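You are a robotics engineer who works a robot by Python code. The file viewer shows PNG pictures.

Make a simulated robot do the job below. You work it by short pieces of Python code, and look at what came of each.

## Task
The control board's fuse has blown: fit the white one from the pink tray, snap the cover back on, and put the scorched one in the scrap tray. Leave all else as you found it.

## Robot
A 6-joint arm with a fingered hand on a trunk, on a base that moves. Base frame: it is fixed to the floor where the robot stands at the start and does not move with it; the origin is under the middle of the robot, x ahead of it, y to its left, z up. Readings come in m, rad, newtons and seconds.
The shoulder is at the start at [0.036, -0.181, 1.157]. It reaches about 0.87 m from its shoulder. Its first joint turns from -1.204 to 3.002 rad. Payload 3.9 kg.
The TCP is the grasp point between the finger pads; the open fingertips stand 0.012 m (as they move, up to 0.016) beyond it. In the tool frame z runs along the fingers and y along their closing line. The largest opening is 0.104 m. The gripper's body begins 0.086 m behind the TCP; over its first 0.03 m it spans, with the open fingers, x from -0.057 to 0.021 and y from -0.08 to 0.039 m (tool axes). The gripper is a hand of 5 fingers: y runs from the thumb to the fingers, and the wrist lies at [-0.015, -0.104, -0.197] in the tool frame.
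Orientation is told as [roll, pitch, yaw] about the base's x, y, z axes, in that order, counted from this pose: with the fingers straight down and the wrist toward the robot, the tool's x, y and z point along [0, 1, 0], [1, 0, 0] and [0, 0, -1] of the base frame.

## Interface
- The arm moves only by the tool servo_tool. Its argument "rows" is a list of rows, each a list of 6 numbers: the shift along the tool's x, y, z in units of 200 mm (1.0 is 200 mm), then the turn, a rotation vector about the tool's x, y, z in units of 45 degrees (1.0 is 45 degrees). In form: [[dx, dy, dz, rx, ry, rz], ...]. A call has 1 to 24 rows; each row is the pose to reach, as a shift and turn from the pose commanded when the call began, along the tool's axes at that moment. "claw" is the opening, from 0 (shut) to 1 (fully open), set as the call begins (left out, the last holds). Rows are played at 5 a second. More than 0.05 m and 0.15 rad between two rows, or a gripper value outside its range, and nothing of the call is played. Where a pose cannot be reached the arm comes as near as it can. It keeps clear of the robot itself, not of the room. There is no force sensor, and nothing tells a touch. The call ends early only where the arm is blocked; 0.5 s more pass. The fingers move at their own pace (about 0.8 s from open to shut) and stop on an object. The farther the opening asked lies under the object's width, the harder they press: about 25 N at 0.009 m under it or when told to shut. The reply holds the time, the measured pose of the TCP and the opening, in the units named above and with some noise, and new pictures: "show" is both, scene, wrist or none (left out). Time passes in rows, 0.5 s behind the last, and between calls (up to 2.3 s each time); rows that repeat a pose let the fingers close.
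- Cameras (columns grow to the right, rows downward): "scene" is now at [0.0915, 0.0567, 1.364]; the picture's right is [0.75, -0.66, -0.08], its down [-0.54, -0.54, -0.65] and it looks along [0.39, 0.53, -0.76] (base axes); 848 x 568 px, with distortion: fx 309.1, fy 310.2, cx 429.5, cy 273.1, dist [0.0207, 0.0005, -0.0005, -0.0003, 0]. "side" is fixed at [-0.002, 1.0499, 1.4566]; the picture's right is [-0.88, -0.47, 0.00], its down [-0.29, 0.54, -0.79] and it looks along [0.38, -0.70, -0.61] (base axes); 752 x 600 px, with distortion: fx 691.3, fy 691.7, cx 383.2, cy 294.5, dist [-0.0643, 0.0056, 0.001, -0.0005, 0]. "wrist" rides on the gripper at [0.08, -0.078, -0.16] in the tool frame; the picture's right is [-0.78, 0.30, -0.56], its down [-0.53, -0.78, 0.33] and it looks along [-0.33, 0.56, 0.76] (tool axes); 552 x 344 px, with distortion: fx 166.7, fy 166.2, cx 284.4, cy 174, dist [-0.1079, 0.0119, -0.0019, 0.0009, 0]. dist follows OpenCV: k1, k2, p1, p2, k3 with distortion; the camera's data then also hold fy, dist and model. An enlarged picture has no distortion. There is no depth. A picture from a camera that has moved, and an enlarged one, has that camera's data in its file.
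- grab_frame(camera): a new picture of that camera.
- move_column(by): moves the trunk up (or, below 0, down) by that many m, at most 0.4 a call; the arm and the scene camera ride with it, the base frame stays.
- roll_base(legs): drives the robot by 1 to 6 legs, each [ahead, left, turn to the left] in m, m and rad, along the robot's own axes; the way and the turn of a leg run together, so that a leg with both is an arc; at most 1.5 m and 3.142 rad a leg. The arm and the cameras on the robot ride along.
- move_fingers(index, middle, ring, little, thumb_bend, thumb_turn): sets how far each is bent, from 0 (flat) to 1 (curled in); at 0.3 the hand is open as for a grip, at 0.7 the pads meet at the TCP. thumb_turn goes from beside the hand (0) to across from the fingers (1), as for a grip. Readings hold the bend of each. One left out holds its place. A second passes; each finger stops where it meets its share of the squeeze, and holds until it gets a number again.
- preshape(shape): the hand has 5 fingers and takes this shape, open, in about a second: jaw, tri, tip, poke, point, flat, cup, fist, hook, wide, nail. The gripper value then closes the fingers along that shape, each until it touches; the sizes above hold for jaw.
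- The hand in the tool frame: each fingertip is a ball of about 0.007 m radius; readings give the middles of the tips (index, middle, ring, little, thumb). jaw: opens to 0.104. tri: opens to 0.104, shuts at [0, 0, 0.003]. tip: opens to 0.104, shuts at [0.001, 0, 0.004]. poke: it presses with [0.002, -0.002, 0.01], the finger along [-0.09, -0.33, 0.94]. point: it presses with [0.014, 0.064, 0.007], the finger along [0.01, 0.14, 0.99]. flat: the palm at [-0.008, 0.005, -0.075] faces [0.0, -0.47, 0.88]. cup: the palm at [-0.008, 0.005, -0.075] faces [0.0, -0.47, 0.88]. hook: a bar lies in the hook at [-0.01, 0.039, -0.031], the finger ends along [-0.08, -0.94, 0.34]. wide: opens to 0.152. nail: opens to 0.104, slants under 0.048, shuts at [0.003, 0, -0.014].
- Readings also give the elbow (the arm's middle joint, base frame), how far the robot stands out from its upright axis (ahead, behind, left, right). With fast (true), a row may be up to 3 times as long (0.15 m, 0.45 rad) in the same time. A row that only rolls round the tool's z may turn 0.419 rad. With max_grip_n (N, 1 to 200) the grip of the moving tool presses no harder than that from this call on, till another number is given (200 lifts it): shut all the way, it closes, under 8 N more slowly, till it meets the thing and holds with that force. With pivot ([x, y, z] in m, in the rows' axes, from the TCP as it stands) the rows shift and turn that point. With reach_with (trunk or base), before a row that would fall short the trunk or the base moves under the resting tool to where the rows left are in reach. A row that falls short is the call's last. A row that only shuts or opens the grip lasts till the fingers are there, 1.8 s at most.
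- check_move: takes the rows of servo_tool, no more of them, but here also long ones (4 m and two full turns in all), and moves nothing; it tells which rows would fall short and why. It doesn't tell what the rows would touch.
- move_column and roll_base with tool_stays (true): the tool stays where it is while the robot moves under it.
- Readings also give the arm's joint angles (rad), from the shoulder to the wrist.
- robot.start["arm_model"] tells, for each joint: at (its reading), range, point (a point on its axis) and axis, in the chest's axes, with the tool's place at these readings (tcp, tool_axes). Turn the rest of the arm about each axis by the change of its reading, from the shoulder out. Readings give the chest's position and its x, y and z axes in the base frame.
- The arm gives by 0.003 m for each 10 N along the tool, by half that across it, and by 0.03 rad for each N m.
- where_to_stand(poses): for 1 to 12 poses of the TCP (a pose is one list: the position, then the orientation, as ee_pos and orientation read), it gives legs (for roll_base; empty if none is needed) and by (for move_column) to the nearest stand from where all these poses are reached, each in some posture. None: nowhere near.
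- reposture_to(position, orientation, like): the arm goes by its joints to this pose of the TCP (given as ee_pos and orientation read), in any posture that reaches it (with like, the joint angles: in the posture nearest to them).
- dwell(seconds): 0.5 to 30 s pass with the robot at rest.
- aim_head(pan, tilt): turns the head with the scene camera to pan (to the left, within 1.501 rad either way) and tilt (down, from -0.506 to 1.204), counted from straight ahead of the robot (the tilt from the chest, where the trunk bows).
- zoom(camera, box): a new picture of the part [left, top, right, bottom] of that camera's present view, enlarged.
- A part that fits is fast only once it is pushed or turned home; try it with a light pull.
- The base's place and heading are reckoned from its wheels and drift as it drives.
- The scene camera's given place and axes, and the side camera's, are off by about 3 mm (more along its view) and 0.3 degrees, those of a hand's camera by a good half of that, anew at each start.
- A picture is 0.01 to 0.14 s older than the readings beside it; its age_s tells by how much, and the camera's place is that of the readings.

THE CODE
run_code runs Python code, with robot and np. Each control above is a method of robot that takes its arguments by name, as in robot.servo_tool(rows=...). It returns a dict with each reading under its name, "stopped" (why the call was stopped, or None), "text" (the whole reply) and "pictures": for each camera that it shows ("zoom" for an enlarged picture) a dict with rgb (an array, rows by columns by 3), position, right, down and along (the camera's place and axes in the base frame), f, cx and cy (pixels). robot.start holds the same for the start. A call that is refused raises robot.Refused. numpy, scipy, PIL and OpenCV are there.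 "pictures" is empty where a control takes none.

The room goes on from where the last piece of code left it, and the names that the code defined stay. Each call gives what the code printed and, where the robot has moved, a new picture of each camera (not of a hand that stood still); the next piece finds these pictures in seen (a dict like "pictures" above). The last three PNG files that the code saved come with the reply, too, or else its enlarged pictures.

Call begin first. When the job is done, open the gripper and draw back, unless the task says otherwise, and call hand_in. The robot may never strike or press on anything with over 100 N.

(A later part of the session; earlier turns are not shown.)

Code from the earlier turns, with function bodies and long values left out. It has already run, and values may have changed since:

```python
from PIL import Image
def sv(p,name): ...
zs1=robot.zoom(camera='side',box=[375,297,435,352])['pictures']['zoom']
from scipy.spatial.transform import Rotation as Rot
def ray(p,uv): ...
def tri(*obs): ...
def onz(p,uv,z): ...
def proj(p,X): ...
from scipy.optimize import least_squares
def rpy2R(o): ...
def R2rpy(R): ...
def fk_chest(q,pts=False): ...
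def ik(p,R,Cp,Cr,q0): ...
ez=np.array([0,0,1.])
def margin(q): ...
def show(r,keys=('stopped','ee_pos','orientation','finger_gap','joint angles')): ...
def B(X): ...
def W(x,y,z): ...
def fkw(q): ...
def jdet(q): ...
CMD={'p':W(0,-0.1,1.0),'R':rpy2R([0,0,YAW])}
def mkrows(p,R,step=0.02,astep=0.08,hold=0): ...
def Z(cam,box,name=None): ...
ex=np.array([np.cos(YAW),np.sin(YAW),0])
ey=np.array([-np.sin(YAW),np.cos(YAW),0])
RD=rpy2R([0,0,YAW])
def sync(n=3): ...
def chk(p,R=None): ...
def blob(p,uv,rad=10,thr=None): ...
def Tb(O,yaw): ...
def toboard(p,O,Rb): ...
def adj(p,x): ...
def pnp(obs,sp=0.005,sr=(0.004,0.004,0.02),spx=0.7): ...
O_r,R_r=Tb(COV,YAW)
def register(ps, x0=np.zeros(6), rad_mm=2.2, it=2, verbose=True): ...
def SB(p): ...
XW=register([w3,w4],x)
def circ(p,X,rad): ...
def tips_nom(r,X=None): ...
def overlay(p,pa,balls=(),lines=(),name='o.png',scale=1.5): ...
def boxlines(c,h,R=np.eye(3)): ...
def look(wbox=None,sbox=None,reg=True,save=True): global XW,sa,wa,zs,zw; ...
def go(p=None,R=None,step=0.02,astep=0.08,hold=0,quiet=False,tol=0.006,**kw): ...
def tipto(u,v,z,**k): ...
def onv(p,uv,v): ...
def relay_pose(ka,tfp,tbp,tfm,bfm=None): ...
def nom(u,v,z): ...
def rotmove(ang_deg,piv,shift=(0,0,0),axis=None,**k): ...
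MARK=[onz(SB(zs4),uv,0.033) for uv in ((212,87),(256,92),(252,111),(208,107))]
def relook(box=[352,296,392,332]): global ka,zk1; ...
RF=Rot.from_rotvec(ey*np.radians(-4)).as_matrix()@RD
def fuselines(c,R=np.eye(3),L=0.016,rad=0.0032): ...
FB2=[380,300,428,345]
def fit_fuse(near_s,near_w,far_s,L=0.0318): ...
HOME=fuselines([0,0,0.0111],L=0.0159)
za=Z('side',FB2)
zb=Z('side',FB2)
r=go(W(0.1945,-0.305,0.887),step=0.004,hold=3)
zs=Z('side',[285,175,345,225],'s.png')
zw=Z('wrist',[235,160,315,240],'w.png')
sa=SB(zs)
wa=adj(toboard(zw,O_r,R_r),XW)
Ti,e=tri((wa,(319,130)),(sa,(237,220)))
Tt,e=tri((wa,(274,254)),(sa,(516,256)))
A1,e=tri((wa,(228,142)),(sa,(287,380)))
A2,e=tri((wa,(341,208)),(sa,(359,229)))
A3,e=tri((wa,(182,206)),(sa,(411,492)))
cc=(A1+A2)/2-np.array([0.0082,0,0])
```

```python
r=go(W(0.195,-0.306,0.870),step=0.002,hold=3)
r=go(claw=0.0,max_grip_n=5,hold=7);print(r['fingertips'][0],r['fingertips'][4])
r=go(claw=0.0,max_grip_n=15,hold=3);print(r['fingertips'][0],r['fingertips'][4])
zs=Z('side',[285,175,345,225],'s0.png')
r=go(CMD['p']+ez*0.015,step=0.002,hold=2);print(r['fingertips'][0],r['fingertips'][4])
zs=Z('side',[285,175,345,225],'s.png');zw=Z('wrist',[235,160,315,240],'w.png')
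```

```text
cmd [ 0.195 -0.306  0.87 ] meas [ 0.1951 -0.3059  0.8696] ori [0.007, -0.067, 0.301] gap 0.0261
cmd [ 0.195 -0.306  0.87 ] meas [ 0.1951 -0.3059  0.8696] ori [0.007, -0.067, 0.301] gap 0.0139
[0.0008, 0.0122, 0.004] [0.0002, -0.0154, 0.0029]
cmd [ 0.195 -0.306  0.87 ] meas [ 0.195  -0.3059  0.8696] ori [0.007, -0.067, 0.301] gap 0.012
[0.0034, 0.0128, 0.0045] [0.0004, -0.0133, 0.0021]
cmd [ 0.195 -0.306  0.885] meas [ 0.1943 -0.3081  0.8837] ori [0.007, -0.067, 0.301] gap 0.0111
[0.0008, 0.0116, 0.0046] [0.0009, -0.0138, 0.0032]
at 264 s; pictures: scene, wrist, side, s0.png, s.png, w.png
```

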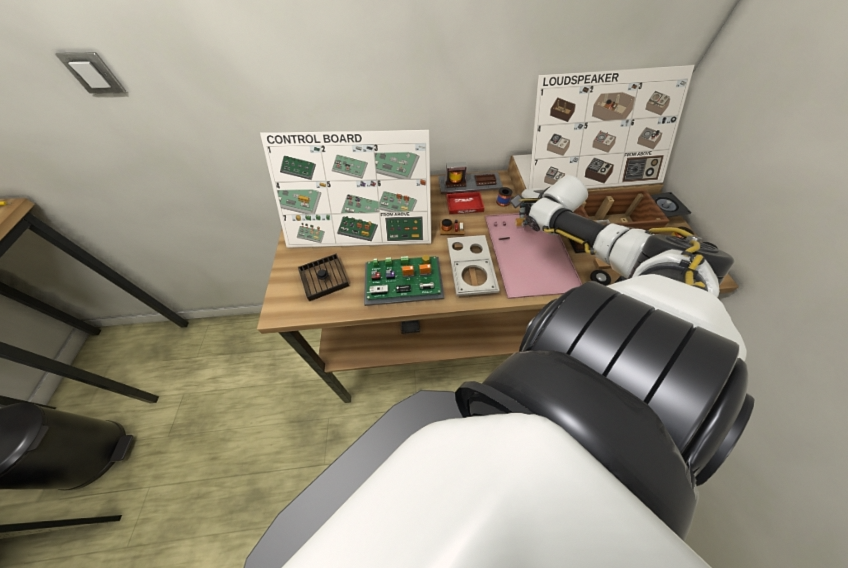

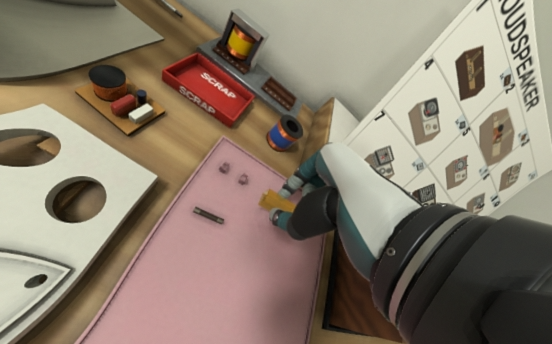

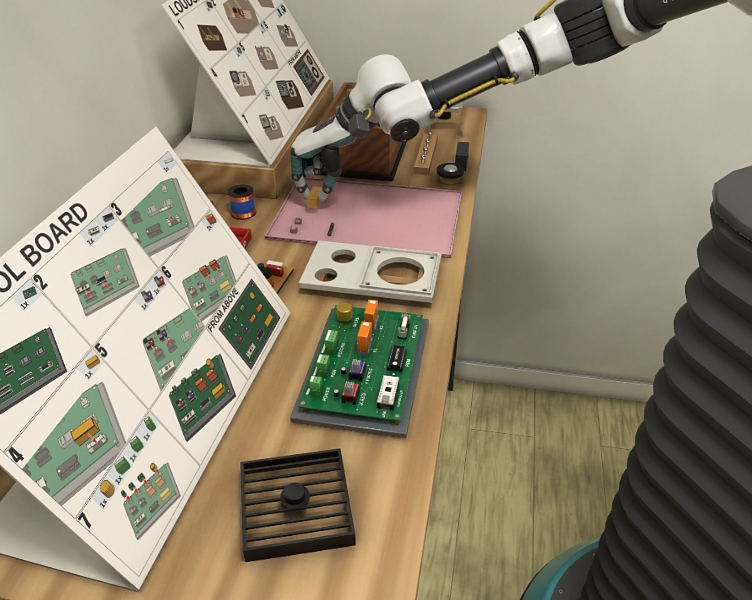

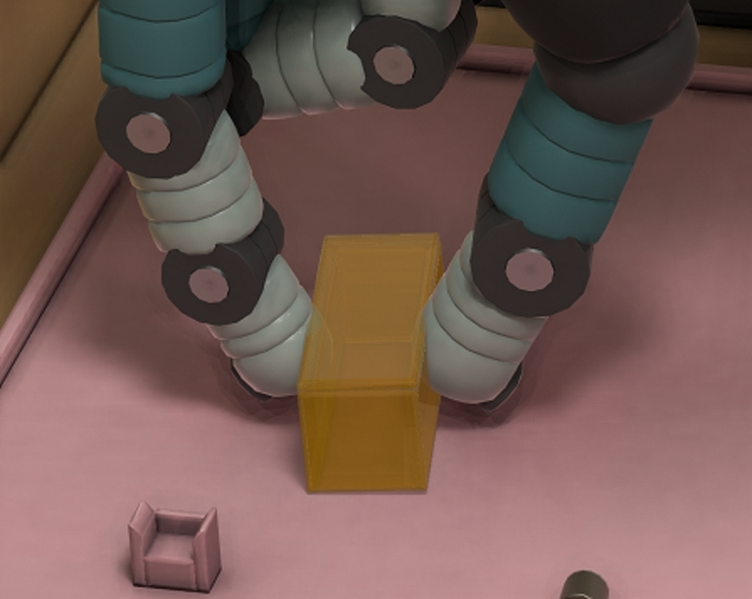

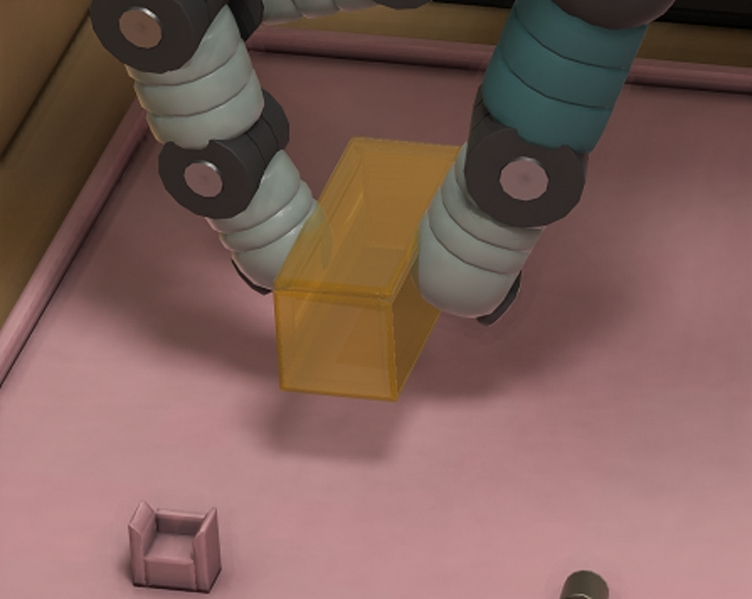

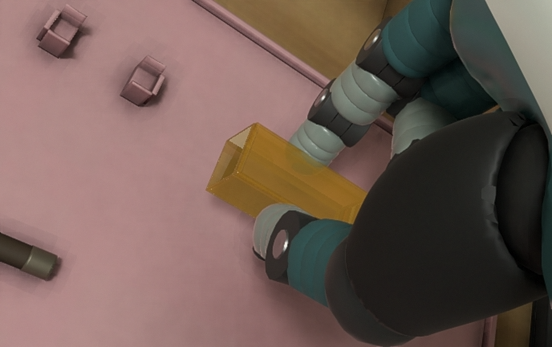

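```python
r=go(W(0.20,-0.30,0.912),step=0.008)
r=go(W(0.20,-0.18,0.935),step=0.015)
r=go(W(0.11,-0.07,0.945),step=0.015)
r=go(W(-0.003,0.001,0.945),step=0.015)
r=go(W(-0.003,0.001,0.910),step=0.005,hold=3);print(r['fingertips'][0],r['fingertips'][4])
CB=[376,290,434,345]
ims=[]
for k in range(4):
    r=robot.dwell(seconds=0.7);print(r['fingertips'][0],r['fingertips'][4])
    ims.append(np.asarray(Z('side',CB)['rgb']).astype(np.uint8)[:,200:520])
Image.fromarray(np.hstack(ims)).save('seq.png')
look(wbox=[245,175,305,225],sbox=CB)
```

```text
cmd [ 0.2   -0.3    0.912] meas [ 0.201  -0.3023  0.9119] ori [0.007, -0.067, 0.301] gap 0.0111
cmd [ 0.2   -0.18   0.935] meas [ 0.1999 -0.1834  0.9344] ori [0.007, -0.067, 0.301] gap 0.0111
cmd [ 0.11  -0.07   0.945] meas [ 0.1113 -0.0719  0.946 ] ori [0.007, -0.069, 0.301] gap 0.0111
cmd [-0.003  0.001  0.945] meas [-0.0017  0.0005  0.9448] ori [0.007, -0.069, 0.301] gap 0.0117
cmd [-0.003  0.001  0.91 ] meas [-0.0021  0.0003  0.9096] ori [0.008, -0.066, 0.3] gap 0.0117
[0.0008, 0.0116, 0.0046] [0.0004, -0.0141, 0.0016]
[0.0008, 0.0116, 0.0046] [0.0004, -0.0141, 0.0016]
[0.0008, 0.0116, 0.0046] [0.0004, -0.0141, 0.0016]
[0.0008, 0.0116, 0.0046] [0.0004, -0.0141, 0.0016]
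[0.0008, 0.0116, 0.0046] [0.0004, -0.0141, 0.0016]
n 23 x [ 0.0007 -0.0005 -0.0013  0.0002 -0.0004  0.0054] rms px 0.13
at 279 s; pictures: scene, wrist, side, seq.png, w.png, s.png
```

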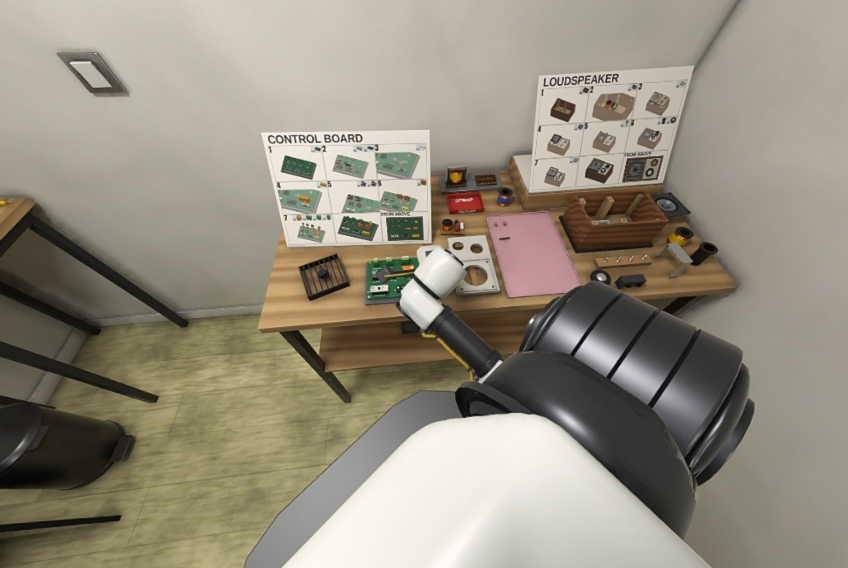

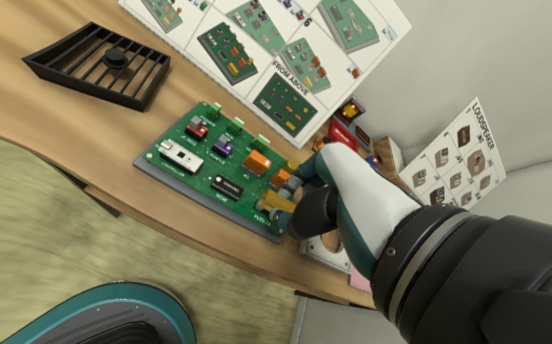

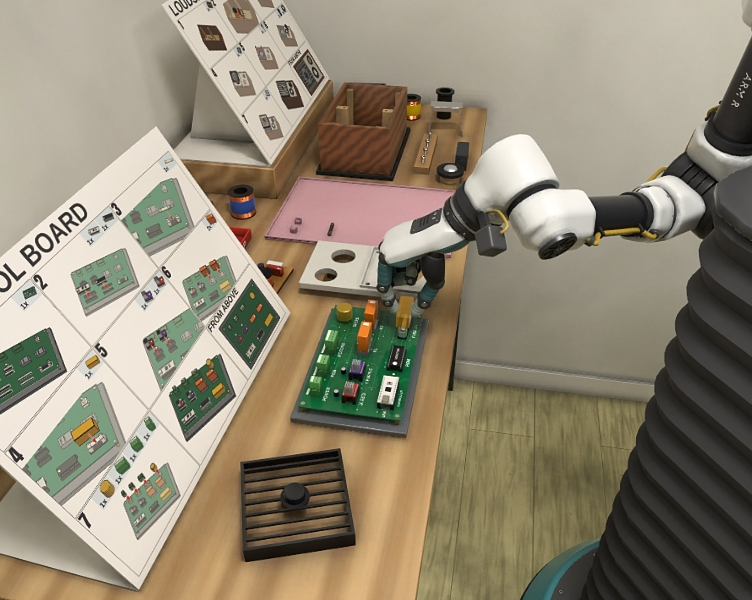

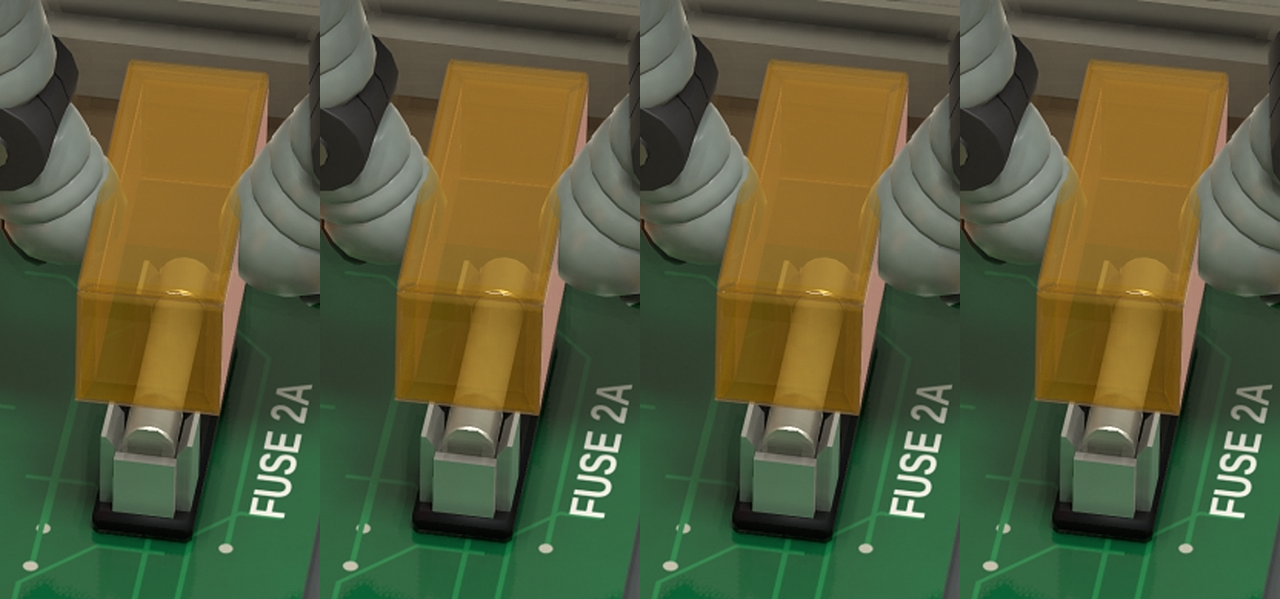

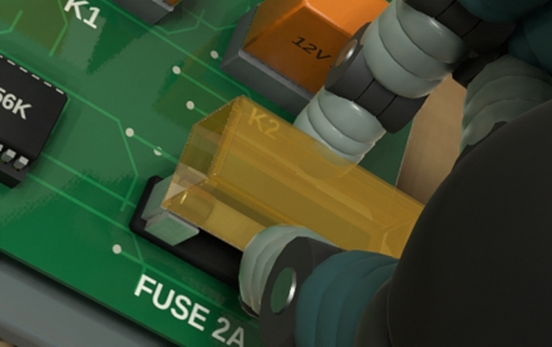

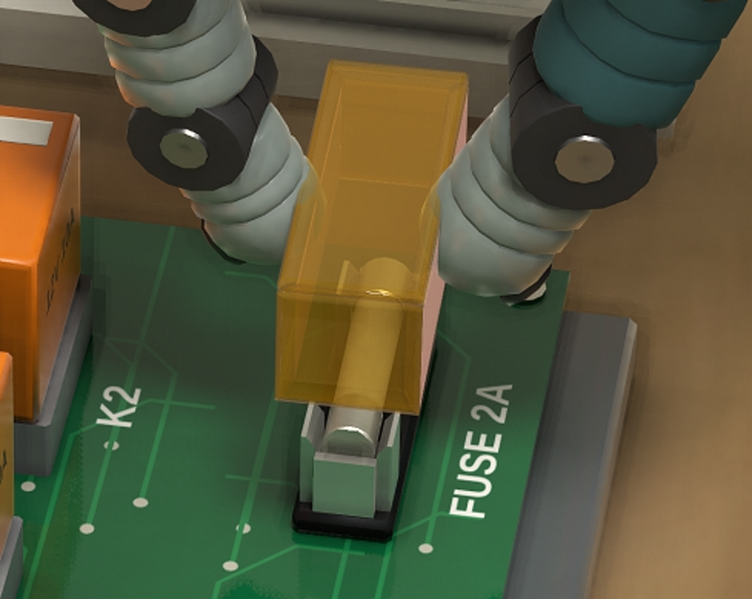

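```python
CH=np.array([0.0083,0.0214,0.00825])
def fit_cover(so,wo,z0=0.03):
    obs=[(sa,np.array(k)*CH,uv) for k,uv in so]+[(wa,np.array(k)*CH,uv) for k,uv in wo]
    def f(x):
        Rr=Rot.from_rotvec(x[3:]).as_matrix();return np.concatenate([proj(p,x[:3]+Rr@X)-np.array(uv) for p,X,uv in obs])
    s=least_squares(f,[0,0,z0,0,0,0],x_scale=[1e-3]*3+[0.05]*3)
    print('centre',s.x[:3],'bottom z',s.x[2]-CH[2],'rot deg (u,v,z)',np.degrees(s.x[3:]),'rms',np.sqrt((s.fun**2).mean()))
    Rr=Rot.from_rotvec(s.x[3:]).as_matrix()
    overlay(zs,sa,[],boxlines(s.x[:3],CH,Rr),'o1.png',1.0);overlay(zw,wa,[],boxlines(s.x[:3],CH,Rr),'o2.png',1.5)
    return s.x
WO=[((1,1,1),(240,96)),((-1,1,1),(207,177)),((-1,1,-1),(161,207)),((1,1,-1),(194,127))]
xc=fit_cover([((1,-1,1),(329,60)),((-1,-1,1),(467,73)),((-1,1,1),(422,303)),((1,1,1),(277,289)),((1,1,-1),(275,400)),((-1,1,-1),(418,415))],WO)
```

```text
centre [-0.0006  0.0006  0.031 ] bottom z 0.02278742567173894 rot deg (u,v,z) [-0.5931  0.2336  0.9851] rms 0.9564849364151959
at 279 s; pictures: o1.png, o2.png
```

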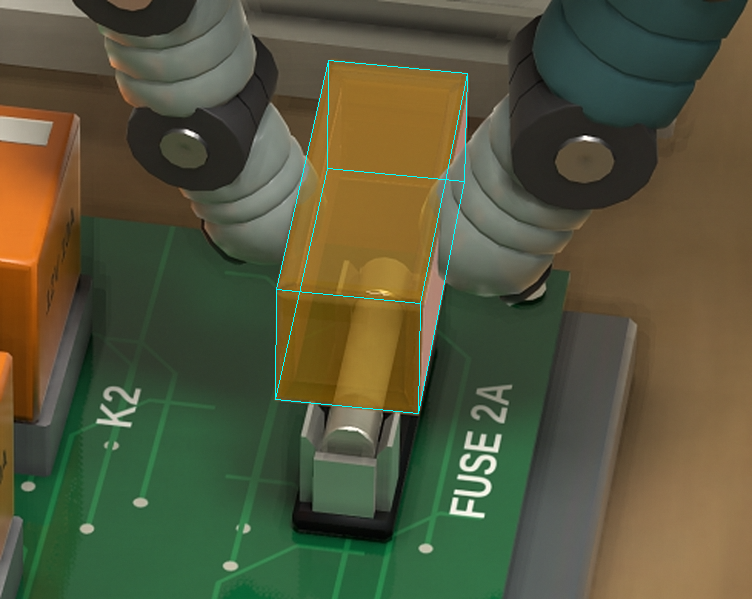

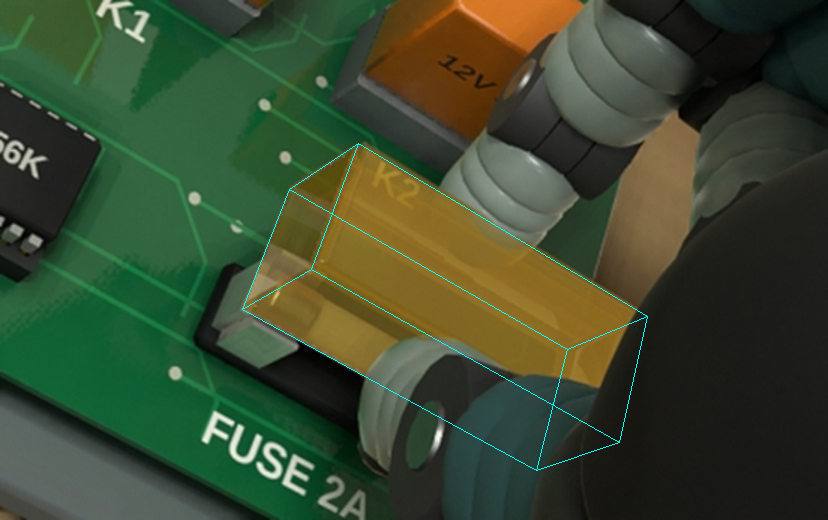

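```python
r=rotmove(-0.9,xc[:3],(0.0003,-0.0007,-0.0085),axis=ez,step=0.001,astep=0.02,hold=3);print(r['fingertips'][0],r['fingertips'][4])
look(wbox=[245,175,305,225],sbox=CB)
```

```text
cmd [-0.0027  0.0003  0.9015] meas [-0.0022 -0.0011  0.9025] ori [0.0, -0.065, 0.282] gap 0.0117
[0.0008, 0.0116, 0.0046] [0.0004, -0.0141, 0.0016]
n 22 x [ 0.0018  0.0002  0.0003 -0.0004 -0.0004  0.0048] rms px 0.13
at 282 s; pictures: scene, wrist, side, w.png, s.png
```

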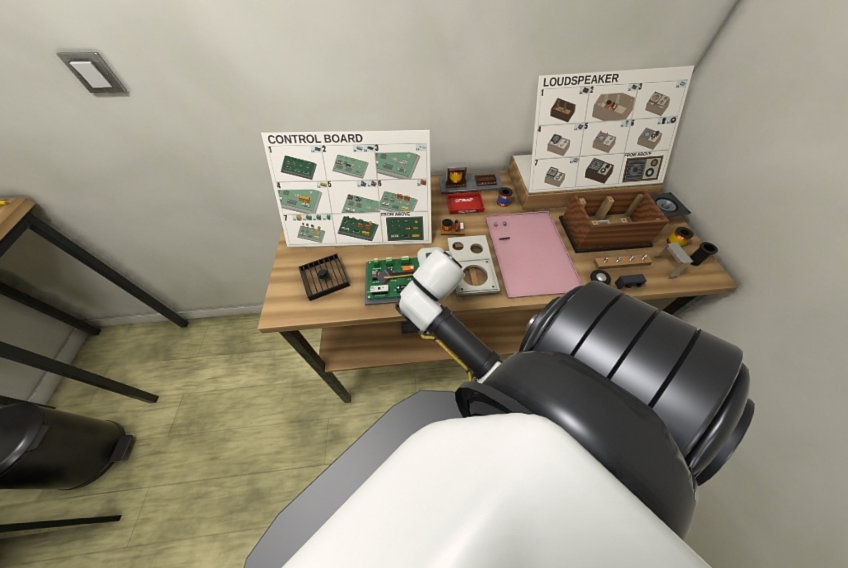

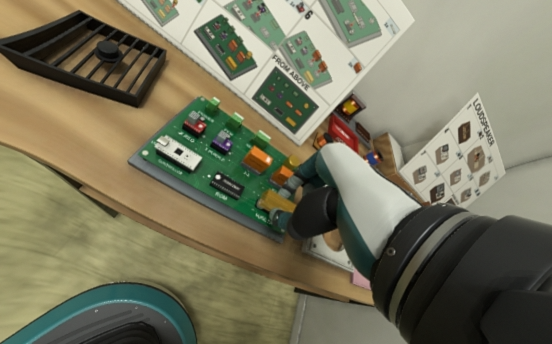

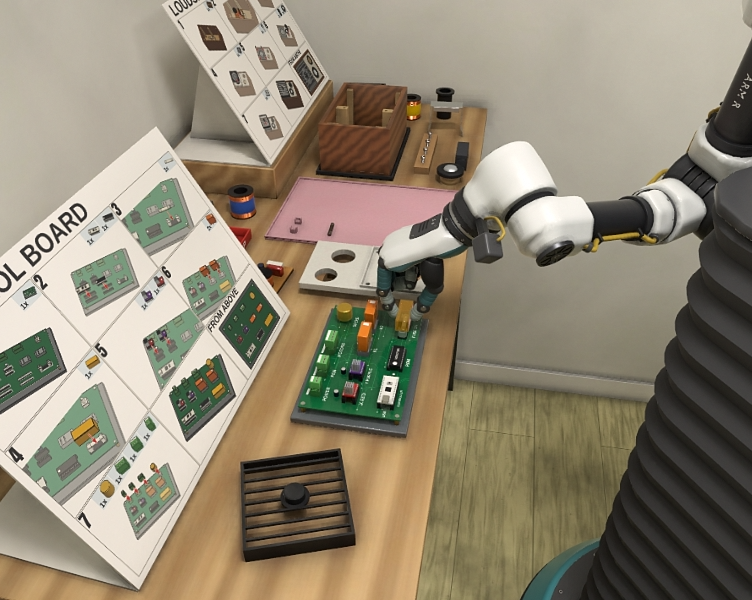

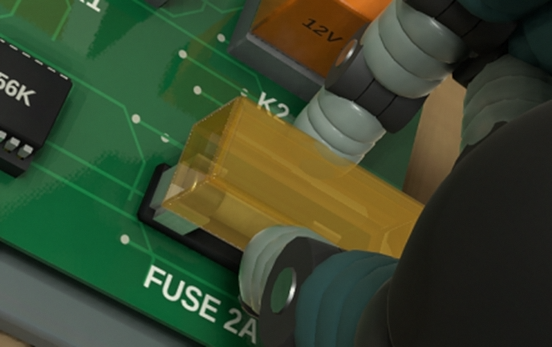

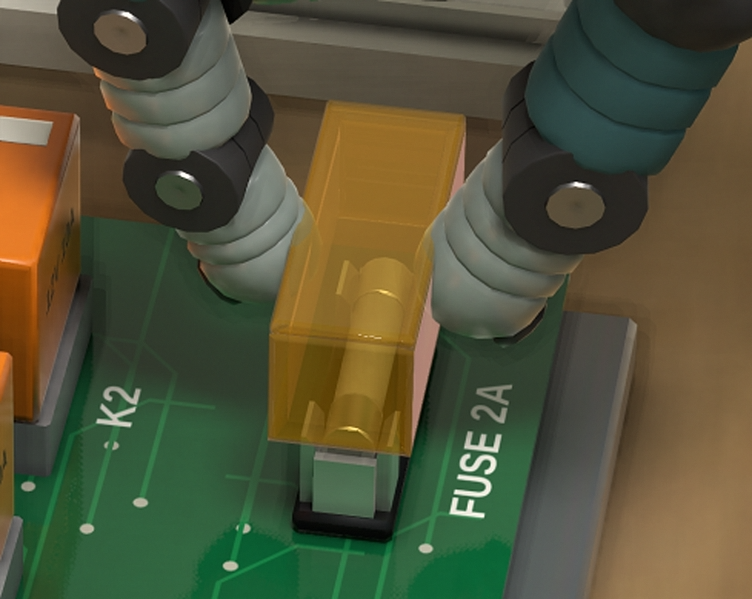

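```python
xc=fit_cover([((1,-1,1),(328,99)),((-1,-1,1),(465,114)),((-1,1,1),(414,347)),((1,1,1),(271,331)),((1,1,-1),(269,440)),((-1,1,-1),(411,457))],WO)
```

```text
centre [ 0.     -0.0012  0.0234] bottom z 0.015135930040008808 rot deg (u,v,z) [-1.2701  0.2046  0.0608] rms 1.1030764287478003
at 282 s; pictures: o1.png, o2.png
```

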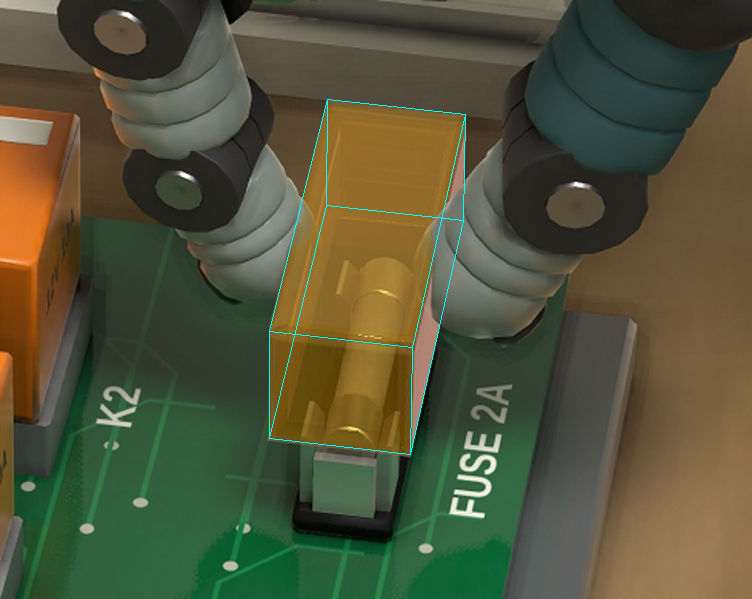

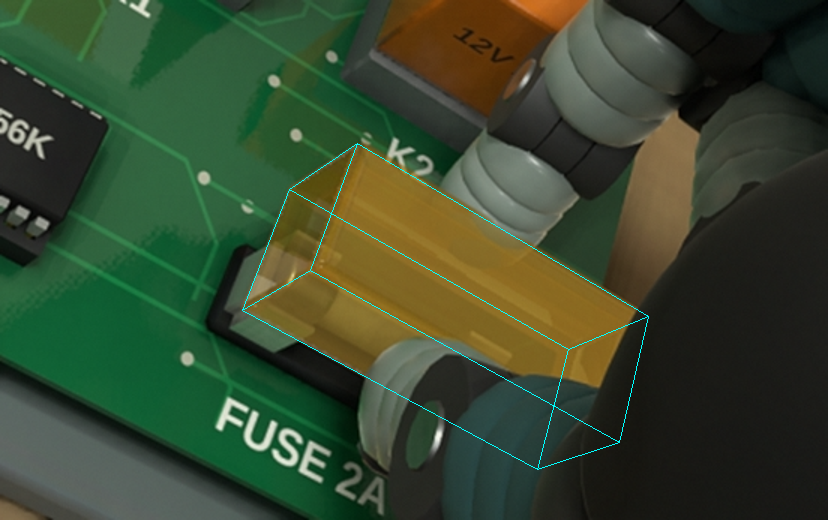

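```python
r=rotmove(0.8,xc[:3],(-0.0001,0.001,0),axis=ex,step=0.0005,astep=0.01,hold=1)
r=go(CMD['p']-ez*0.011,step=0.001,hold=3);print(r['fingertips'][0],r['fingertips'][4])
look(wbox=[245,175,305,225],sbox=CB)
```

```text
cmd [-0.0028  0.0012  0.9015] meas [-0.0035  0.      0.9015] ori [0.013, -0.066, 0.281] gap 0.0117
cmd [-0.0028  0.0012  0.8905] meas [-0.0028 -0.0013  0.8912] ori [0.013, -0.066, 0.281] gap 0.0117
[0.0008, 0.0116, 0.0046] [0.0004, -0.0141, 0.0016]
n 22 x [ 0.0004  0.0006  0.0001 -0.     -0.0012  0.0051] rms px 0.15
at 285 s; pictures: scene, wrist, side, w.png, s.png
```

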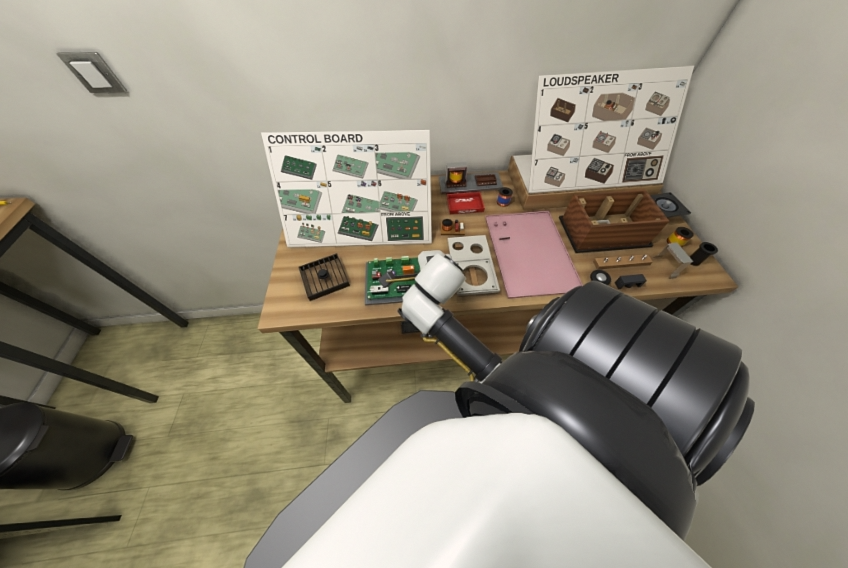

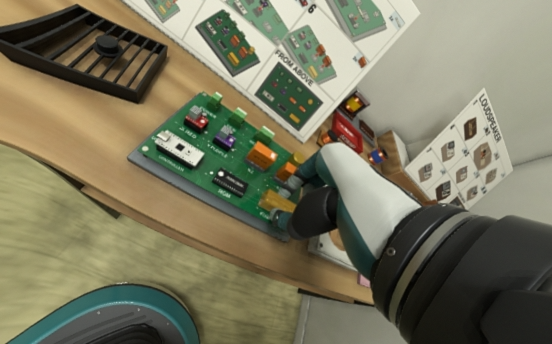

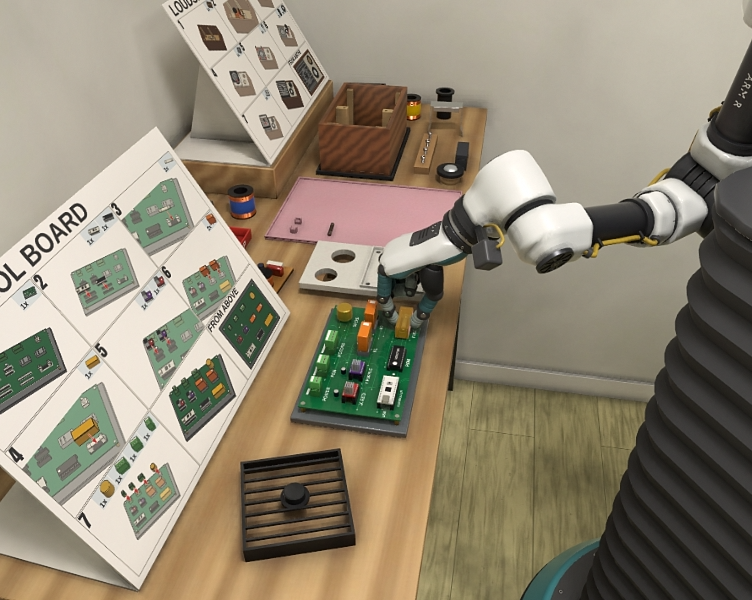

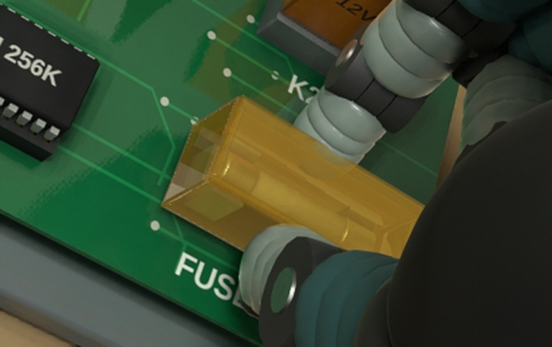

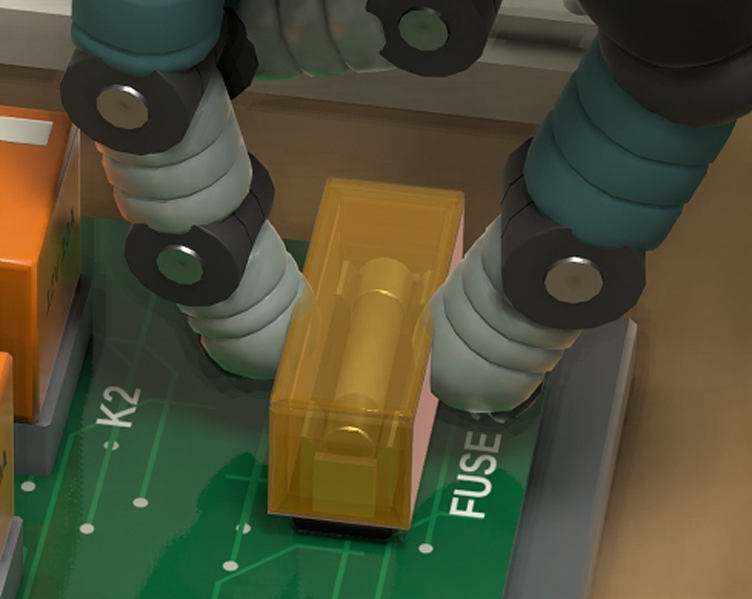

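```python
xc=fit_cover([((1,-1,1),(328,177)),((-1,-1,1),(464,191)),((-1,1,1),(413,420)),((1,1,1),(270,405)),((1,1,-1),(268,513)),((-1,1,-1),(410,530))],WO)
s1=SB(zs1)
CT=[onz(s1,uv,0.0165) for uv in ((328,129),(463,144),(412,374),(272,358))];CBT=[onz(s1,uv,0.0) for uv in ((268,465),(409,480))];print(CT,CBT)
COVHOME=[CT+CT[:1],[CT[3],CBT[0],CBT[1],CT[2]]]
d=np.clip(np.array([-0.0002,-0.0003])-xc[:2],-0.001,0.001)
r=go(CMD['p']+ex*d[0]+ey*d[1],step=0.0005,hold=1)
r=go(CMD['p']-ez*(xc[2]-CH[2]+0.003),step=0.0005,hold=3,tol=0.012);print(r['fingertips'][0],r['fingertips'][4])
look(wbox=[245,175,305,225],sbox=CB,save=False)
overlay(zs,sa,[],COVHOME,'o1.png',1.0);overlay(zw,wa,[],boxlines([-0.0002,-0.0002,0.00825],CH),'o2.png',1.5)
```

```text
centre [-0.0001 -0.0009  0.0121] bottom z 0.003852073866317831 rot deg (u,v,z) [-0.2523  0.439  -0.078 ] rms 1.046245426869685
[array([ 0.0081, -0.0217,  0.0165]), array([-0.0084, -0.0217,  0.0165]), array([-0.0086,  0.0213,  0.0165]), array([0.0078, 0.0214, 0.0165])] [array([0.0081, 0.0214, 0.    ]), array([-0.0086,  0.0212,  0.    ])]
cmd [-0.0029  0.0019  0.8905] meas [-0.0035 -0.0001  0.8904] ori [0.013, -0.066, 0.281] gap 0.0117
cmd [-0.0029  0.0019  0.8837] meas [-0.004  -0.      0.8865] ori [0.014, -0.067, 0.282] gap 0.0114
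[0.0008, 0.0116, 0.0046] [0.0004, -0.0142, 0.0034]
n 22 x [-0.0001  0.001  -0.0006 -0.0002 -0.0007  0.0028] rms px 0.15
at 289 s; pictures: scene, wrist, side, o1.png, o2.png
```

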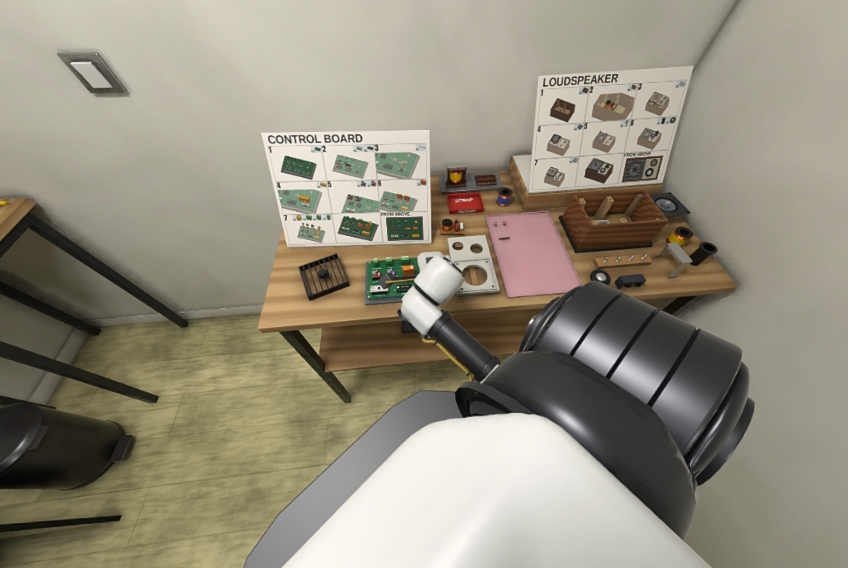

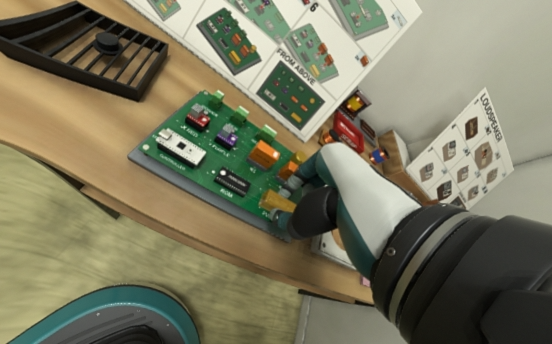

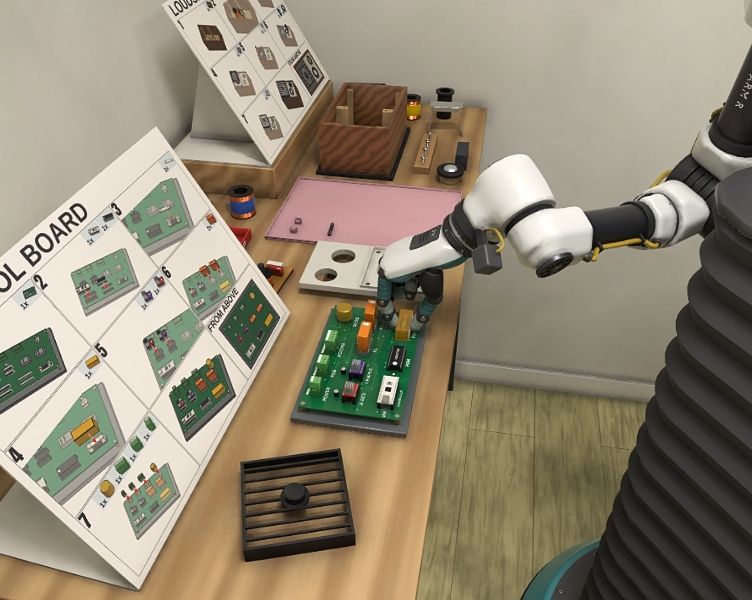

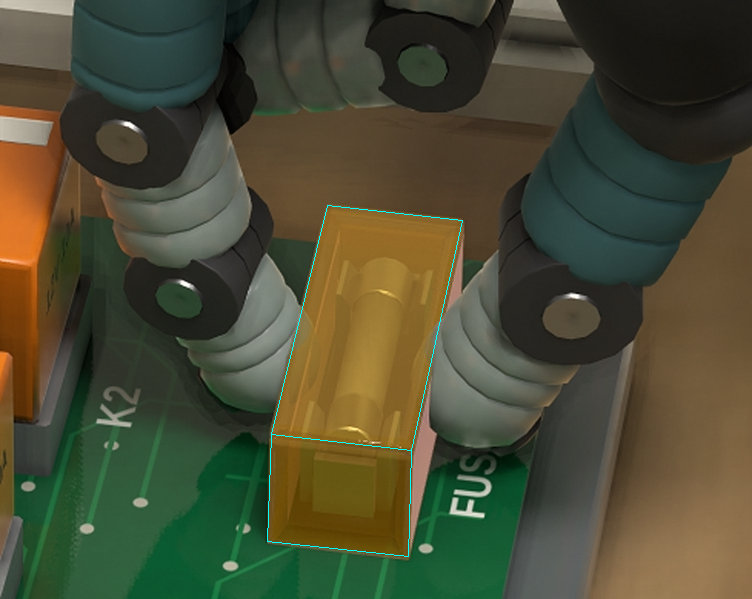

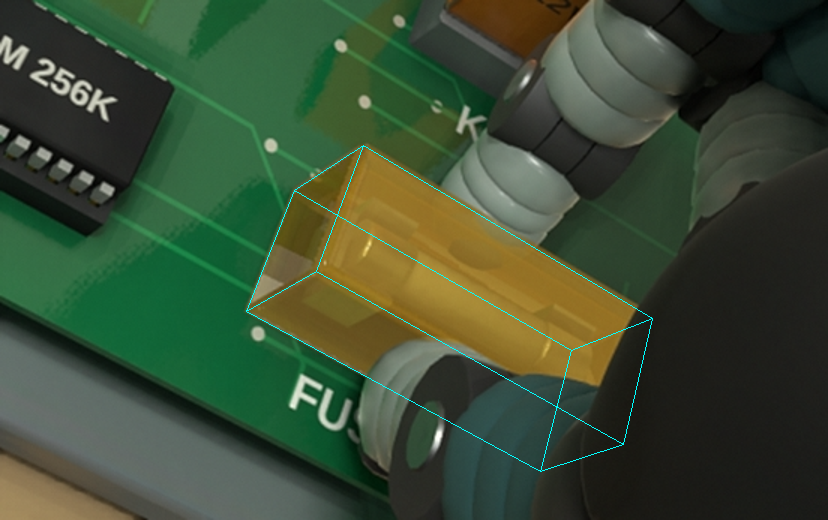

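```python
r=go(CMD['p']-ez*0.002,step=0.0005,hold=3,tol=0.012)
r=go(CMD['p']+ez*0.0042,step=0.001,hold=2,tol=0.012)
r=go(claw=0.0,max_grip_n=2,hold=4);print(r['fingertips'][0],r['fingertips'][4])
za=Z('side',CB)
r=go(CMD['p']+ez*0.0035,step=0.0005,hold=2);print(r['fingertips'][0],r['fingertips'][4])
zb=Z('side',CB)
overlay(za,SB(za),[],COVHOME,'o1.png',1.0);overlay(zb,SB(zb),[],COVHOME,'o2.png',1.0)
```

```text
cmd [-0.0029  0.0019  0.8817] meas [-0.004  -0.0003  0.8864] ori [0.016, -0.067, 0.282] gap 0.0114
cmd [-0.0029  0.0019  0.8859] meas [-0.0042  0.      0.8868] ori [0.014, -0.067, 0.282] gap 0.0113
cmd [-0.0029  0.0019  0.8859] meas [-0.0032  0.0006  0.888 ] ori [0.014, -0.067, 0.282] gap 0.0121
[0.0004, 0.0147, 0.0045] [-0.0002, -0.014, 0.0028]
cmd [-0.0029  0.0019  0.8894] meas [-0.0042 -0.0001  0.8883] ori [0.014, -0.065, 0.282] gap 0.012
[-0.0007, 0.0134, 0.0053] [0.0014, -0.0149, 0.0032]
at 296 s; pictures: scene, wrist, side, o1.png, o2.png
```

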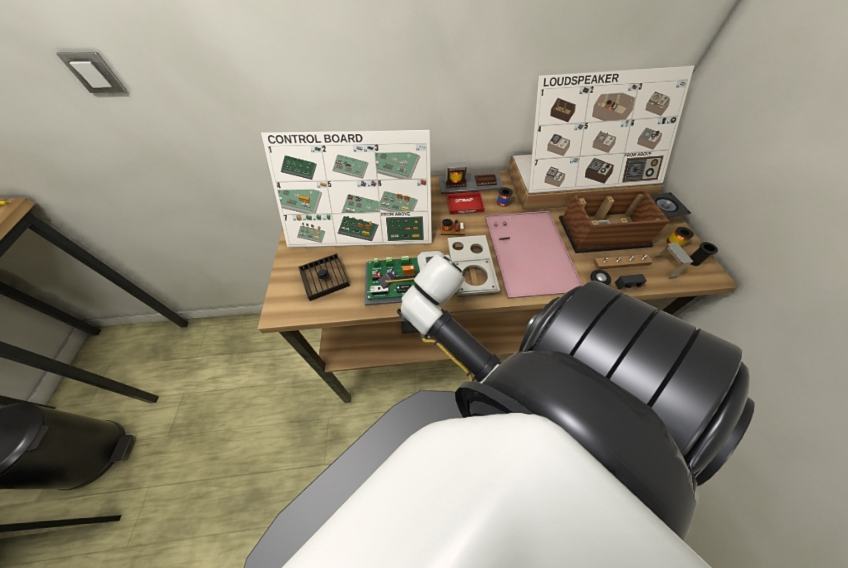

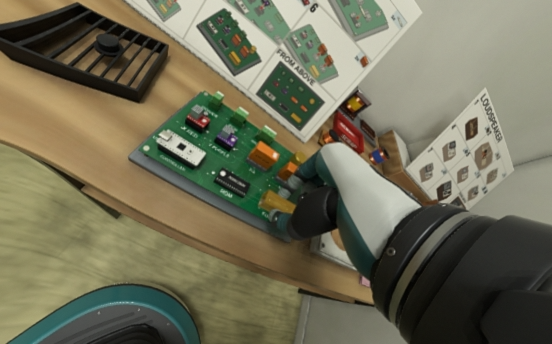

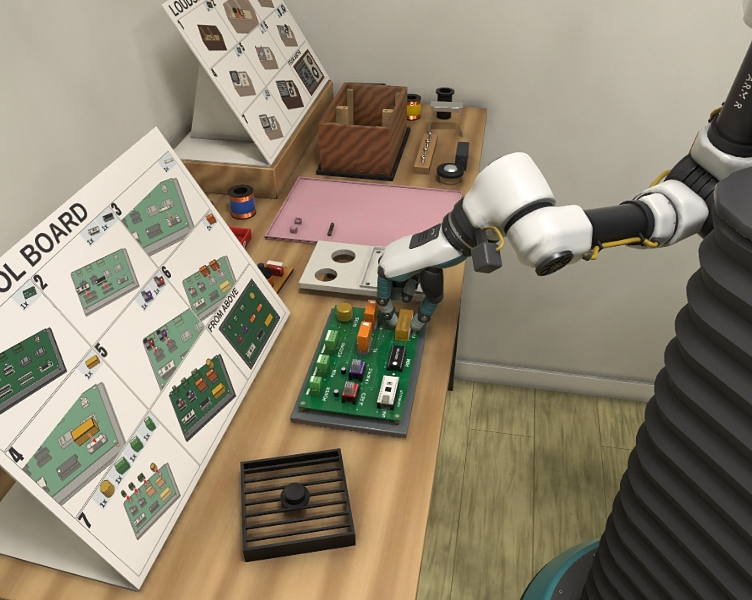

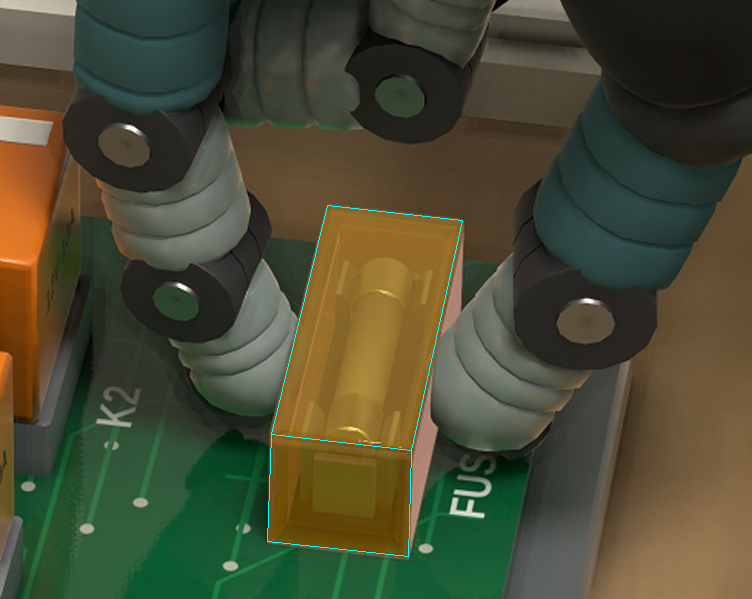

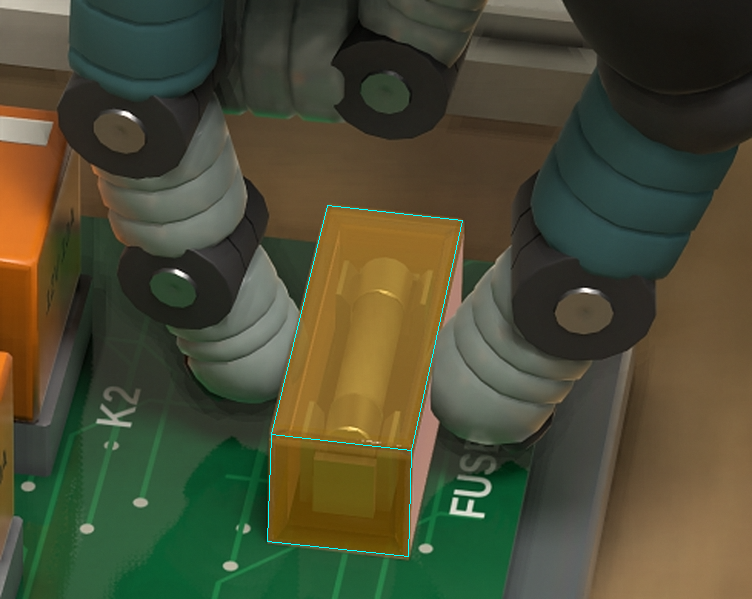

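```python
r=go(claw=0.18,hold=5);print(r['fingertips'][0],r['fingertips'][4])
r=go(CMD['p']+ez*0.02,step=0.002)
r=go(W(-0.004,0.001,0.945),step=0.008,hold=1)
zf3=Z('side',[345,290,435,362]);overlay(zf3,SB(zf3),[],COVHOME+[MARK+MARK[:1]],'o1.png',1.0)
r=go(W(0.12,-0.08,0.94),RD,step=0.02)
r=go(W(0.19,-0.18,0.925),step=0.02,hold=1)
zq=Z('side',[305,205,355,250],'s.png');zq2=Z('scene',[480,205,530,250],'c.png')
```

```text
cmd [-0.0029  0.0019  0.8894] meas [-0.002   0.0007  0.8893] ori [0.014, -0.065, 0.282] gap 0.0188
[0.0006, 0.0161, 0.0038] [-0.0002, -0.0165, 0.0024]
cmd [-0.0029  0.0019  0.9094] meas [-0.0042  0.0011  0.9097] ori [0.014, -0.065, 0.282] gap 0.0188
cmd [-0.004  0.001  0.945] meas [-0.0042 -0.0005  0.9452] ori [0.016, -0.067, 0.282] gap 0.0188
cmd [ 0.12 -0.08  0.94] meas [ 0.1198 -0.0809  0.9398] ori [0.002, 0.006, 0.301] gap 0.0188
cmd [ 0.19  -0.18   0.925] meas [ 0.1881 -0.1824  0.923 ] ori [0.002, 0.006, 0.301] gap 0.0188
at 306 s; pictures: scene, wrist, side, o1.png, s.png, c.png
```

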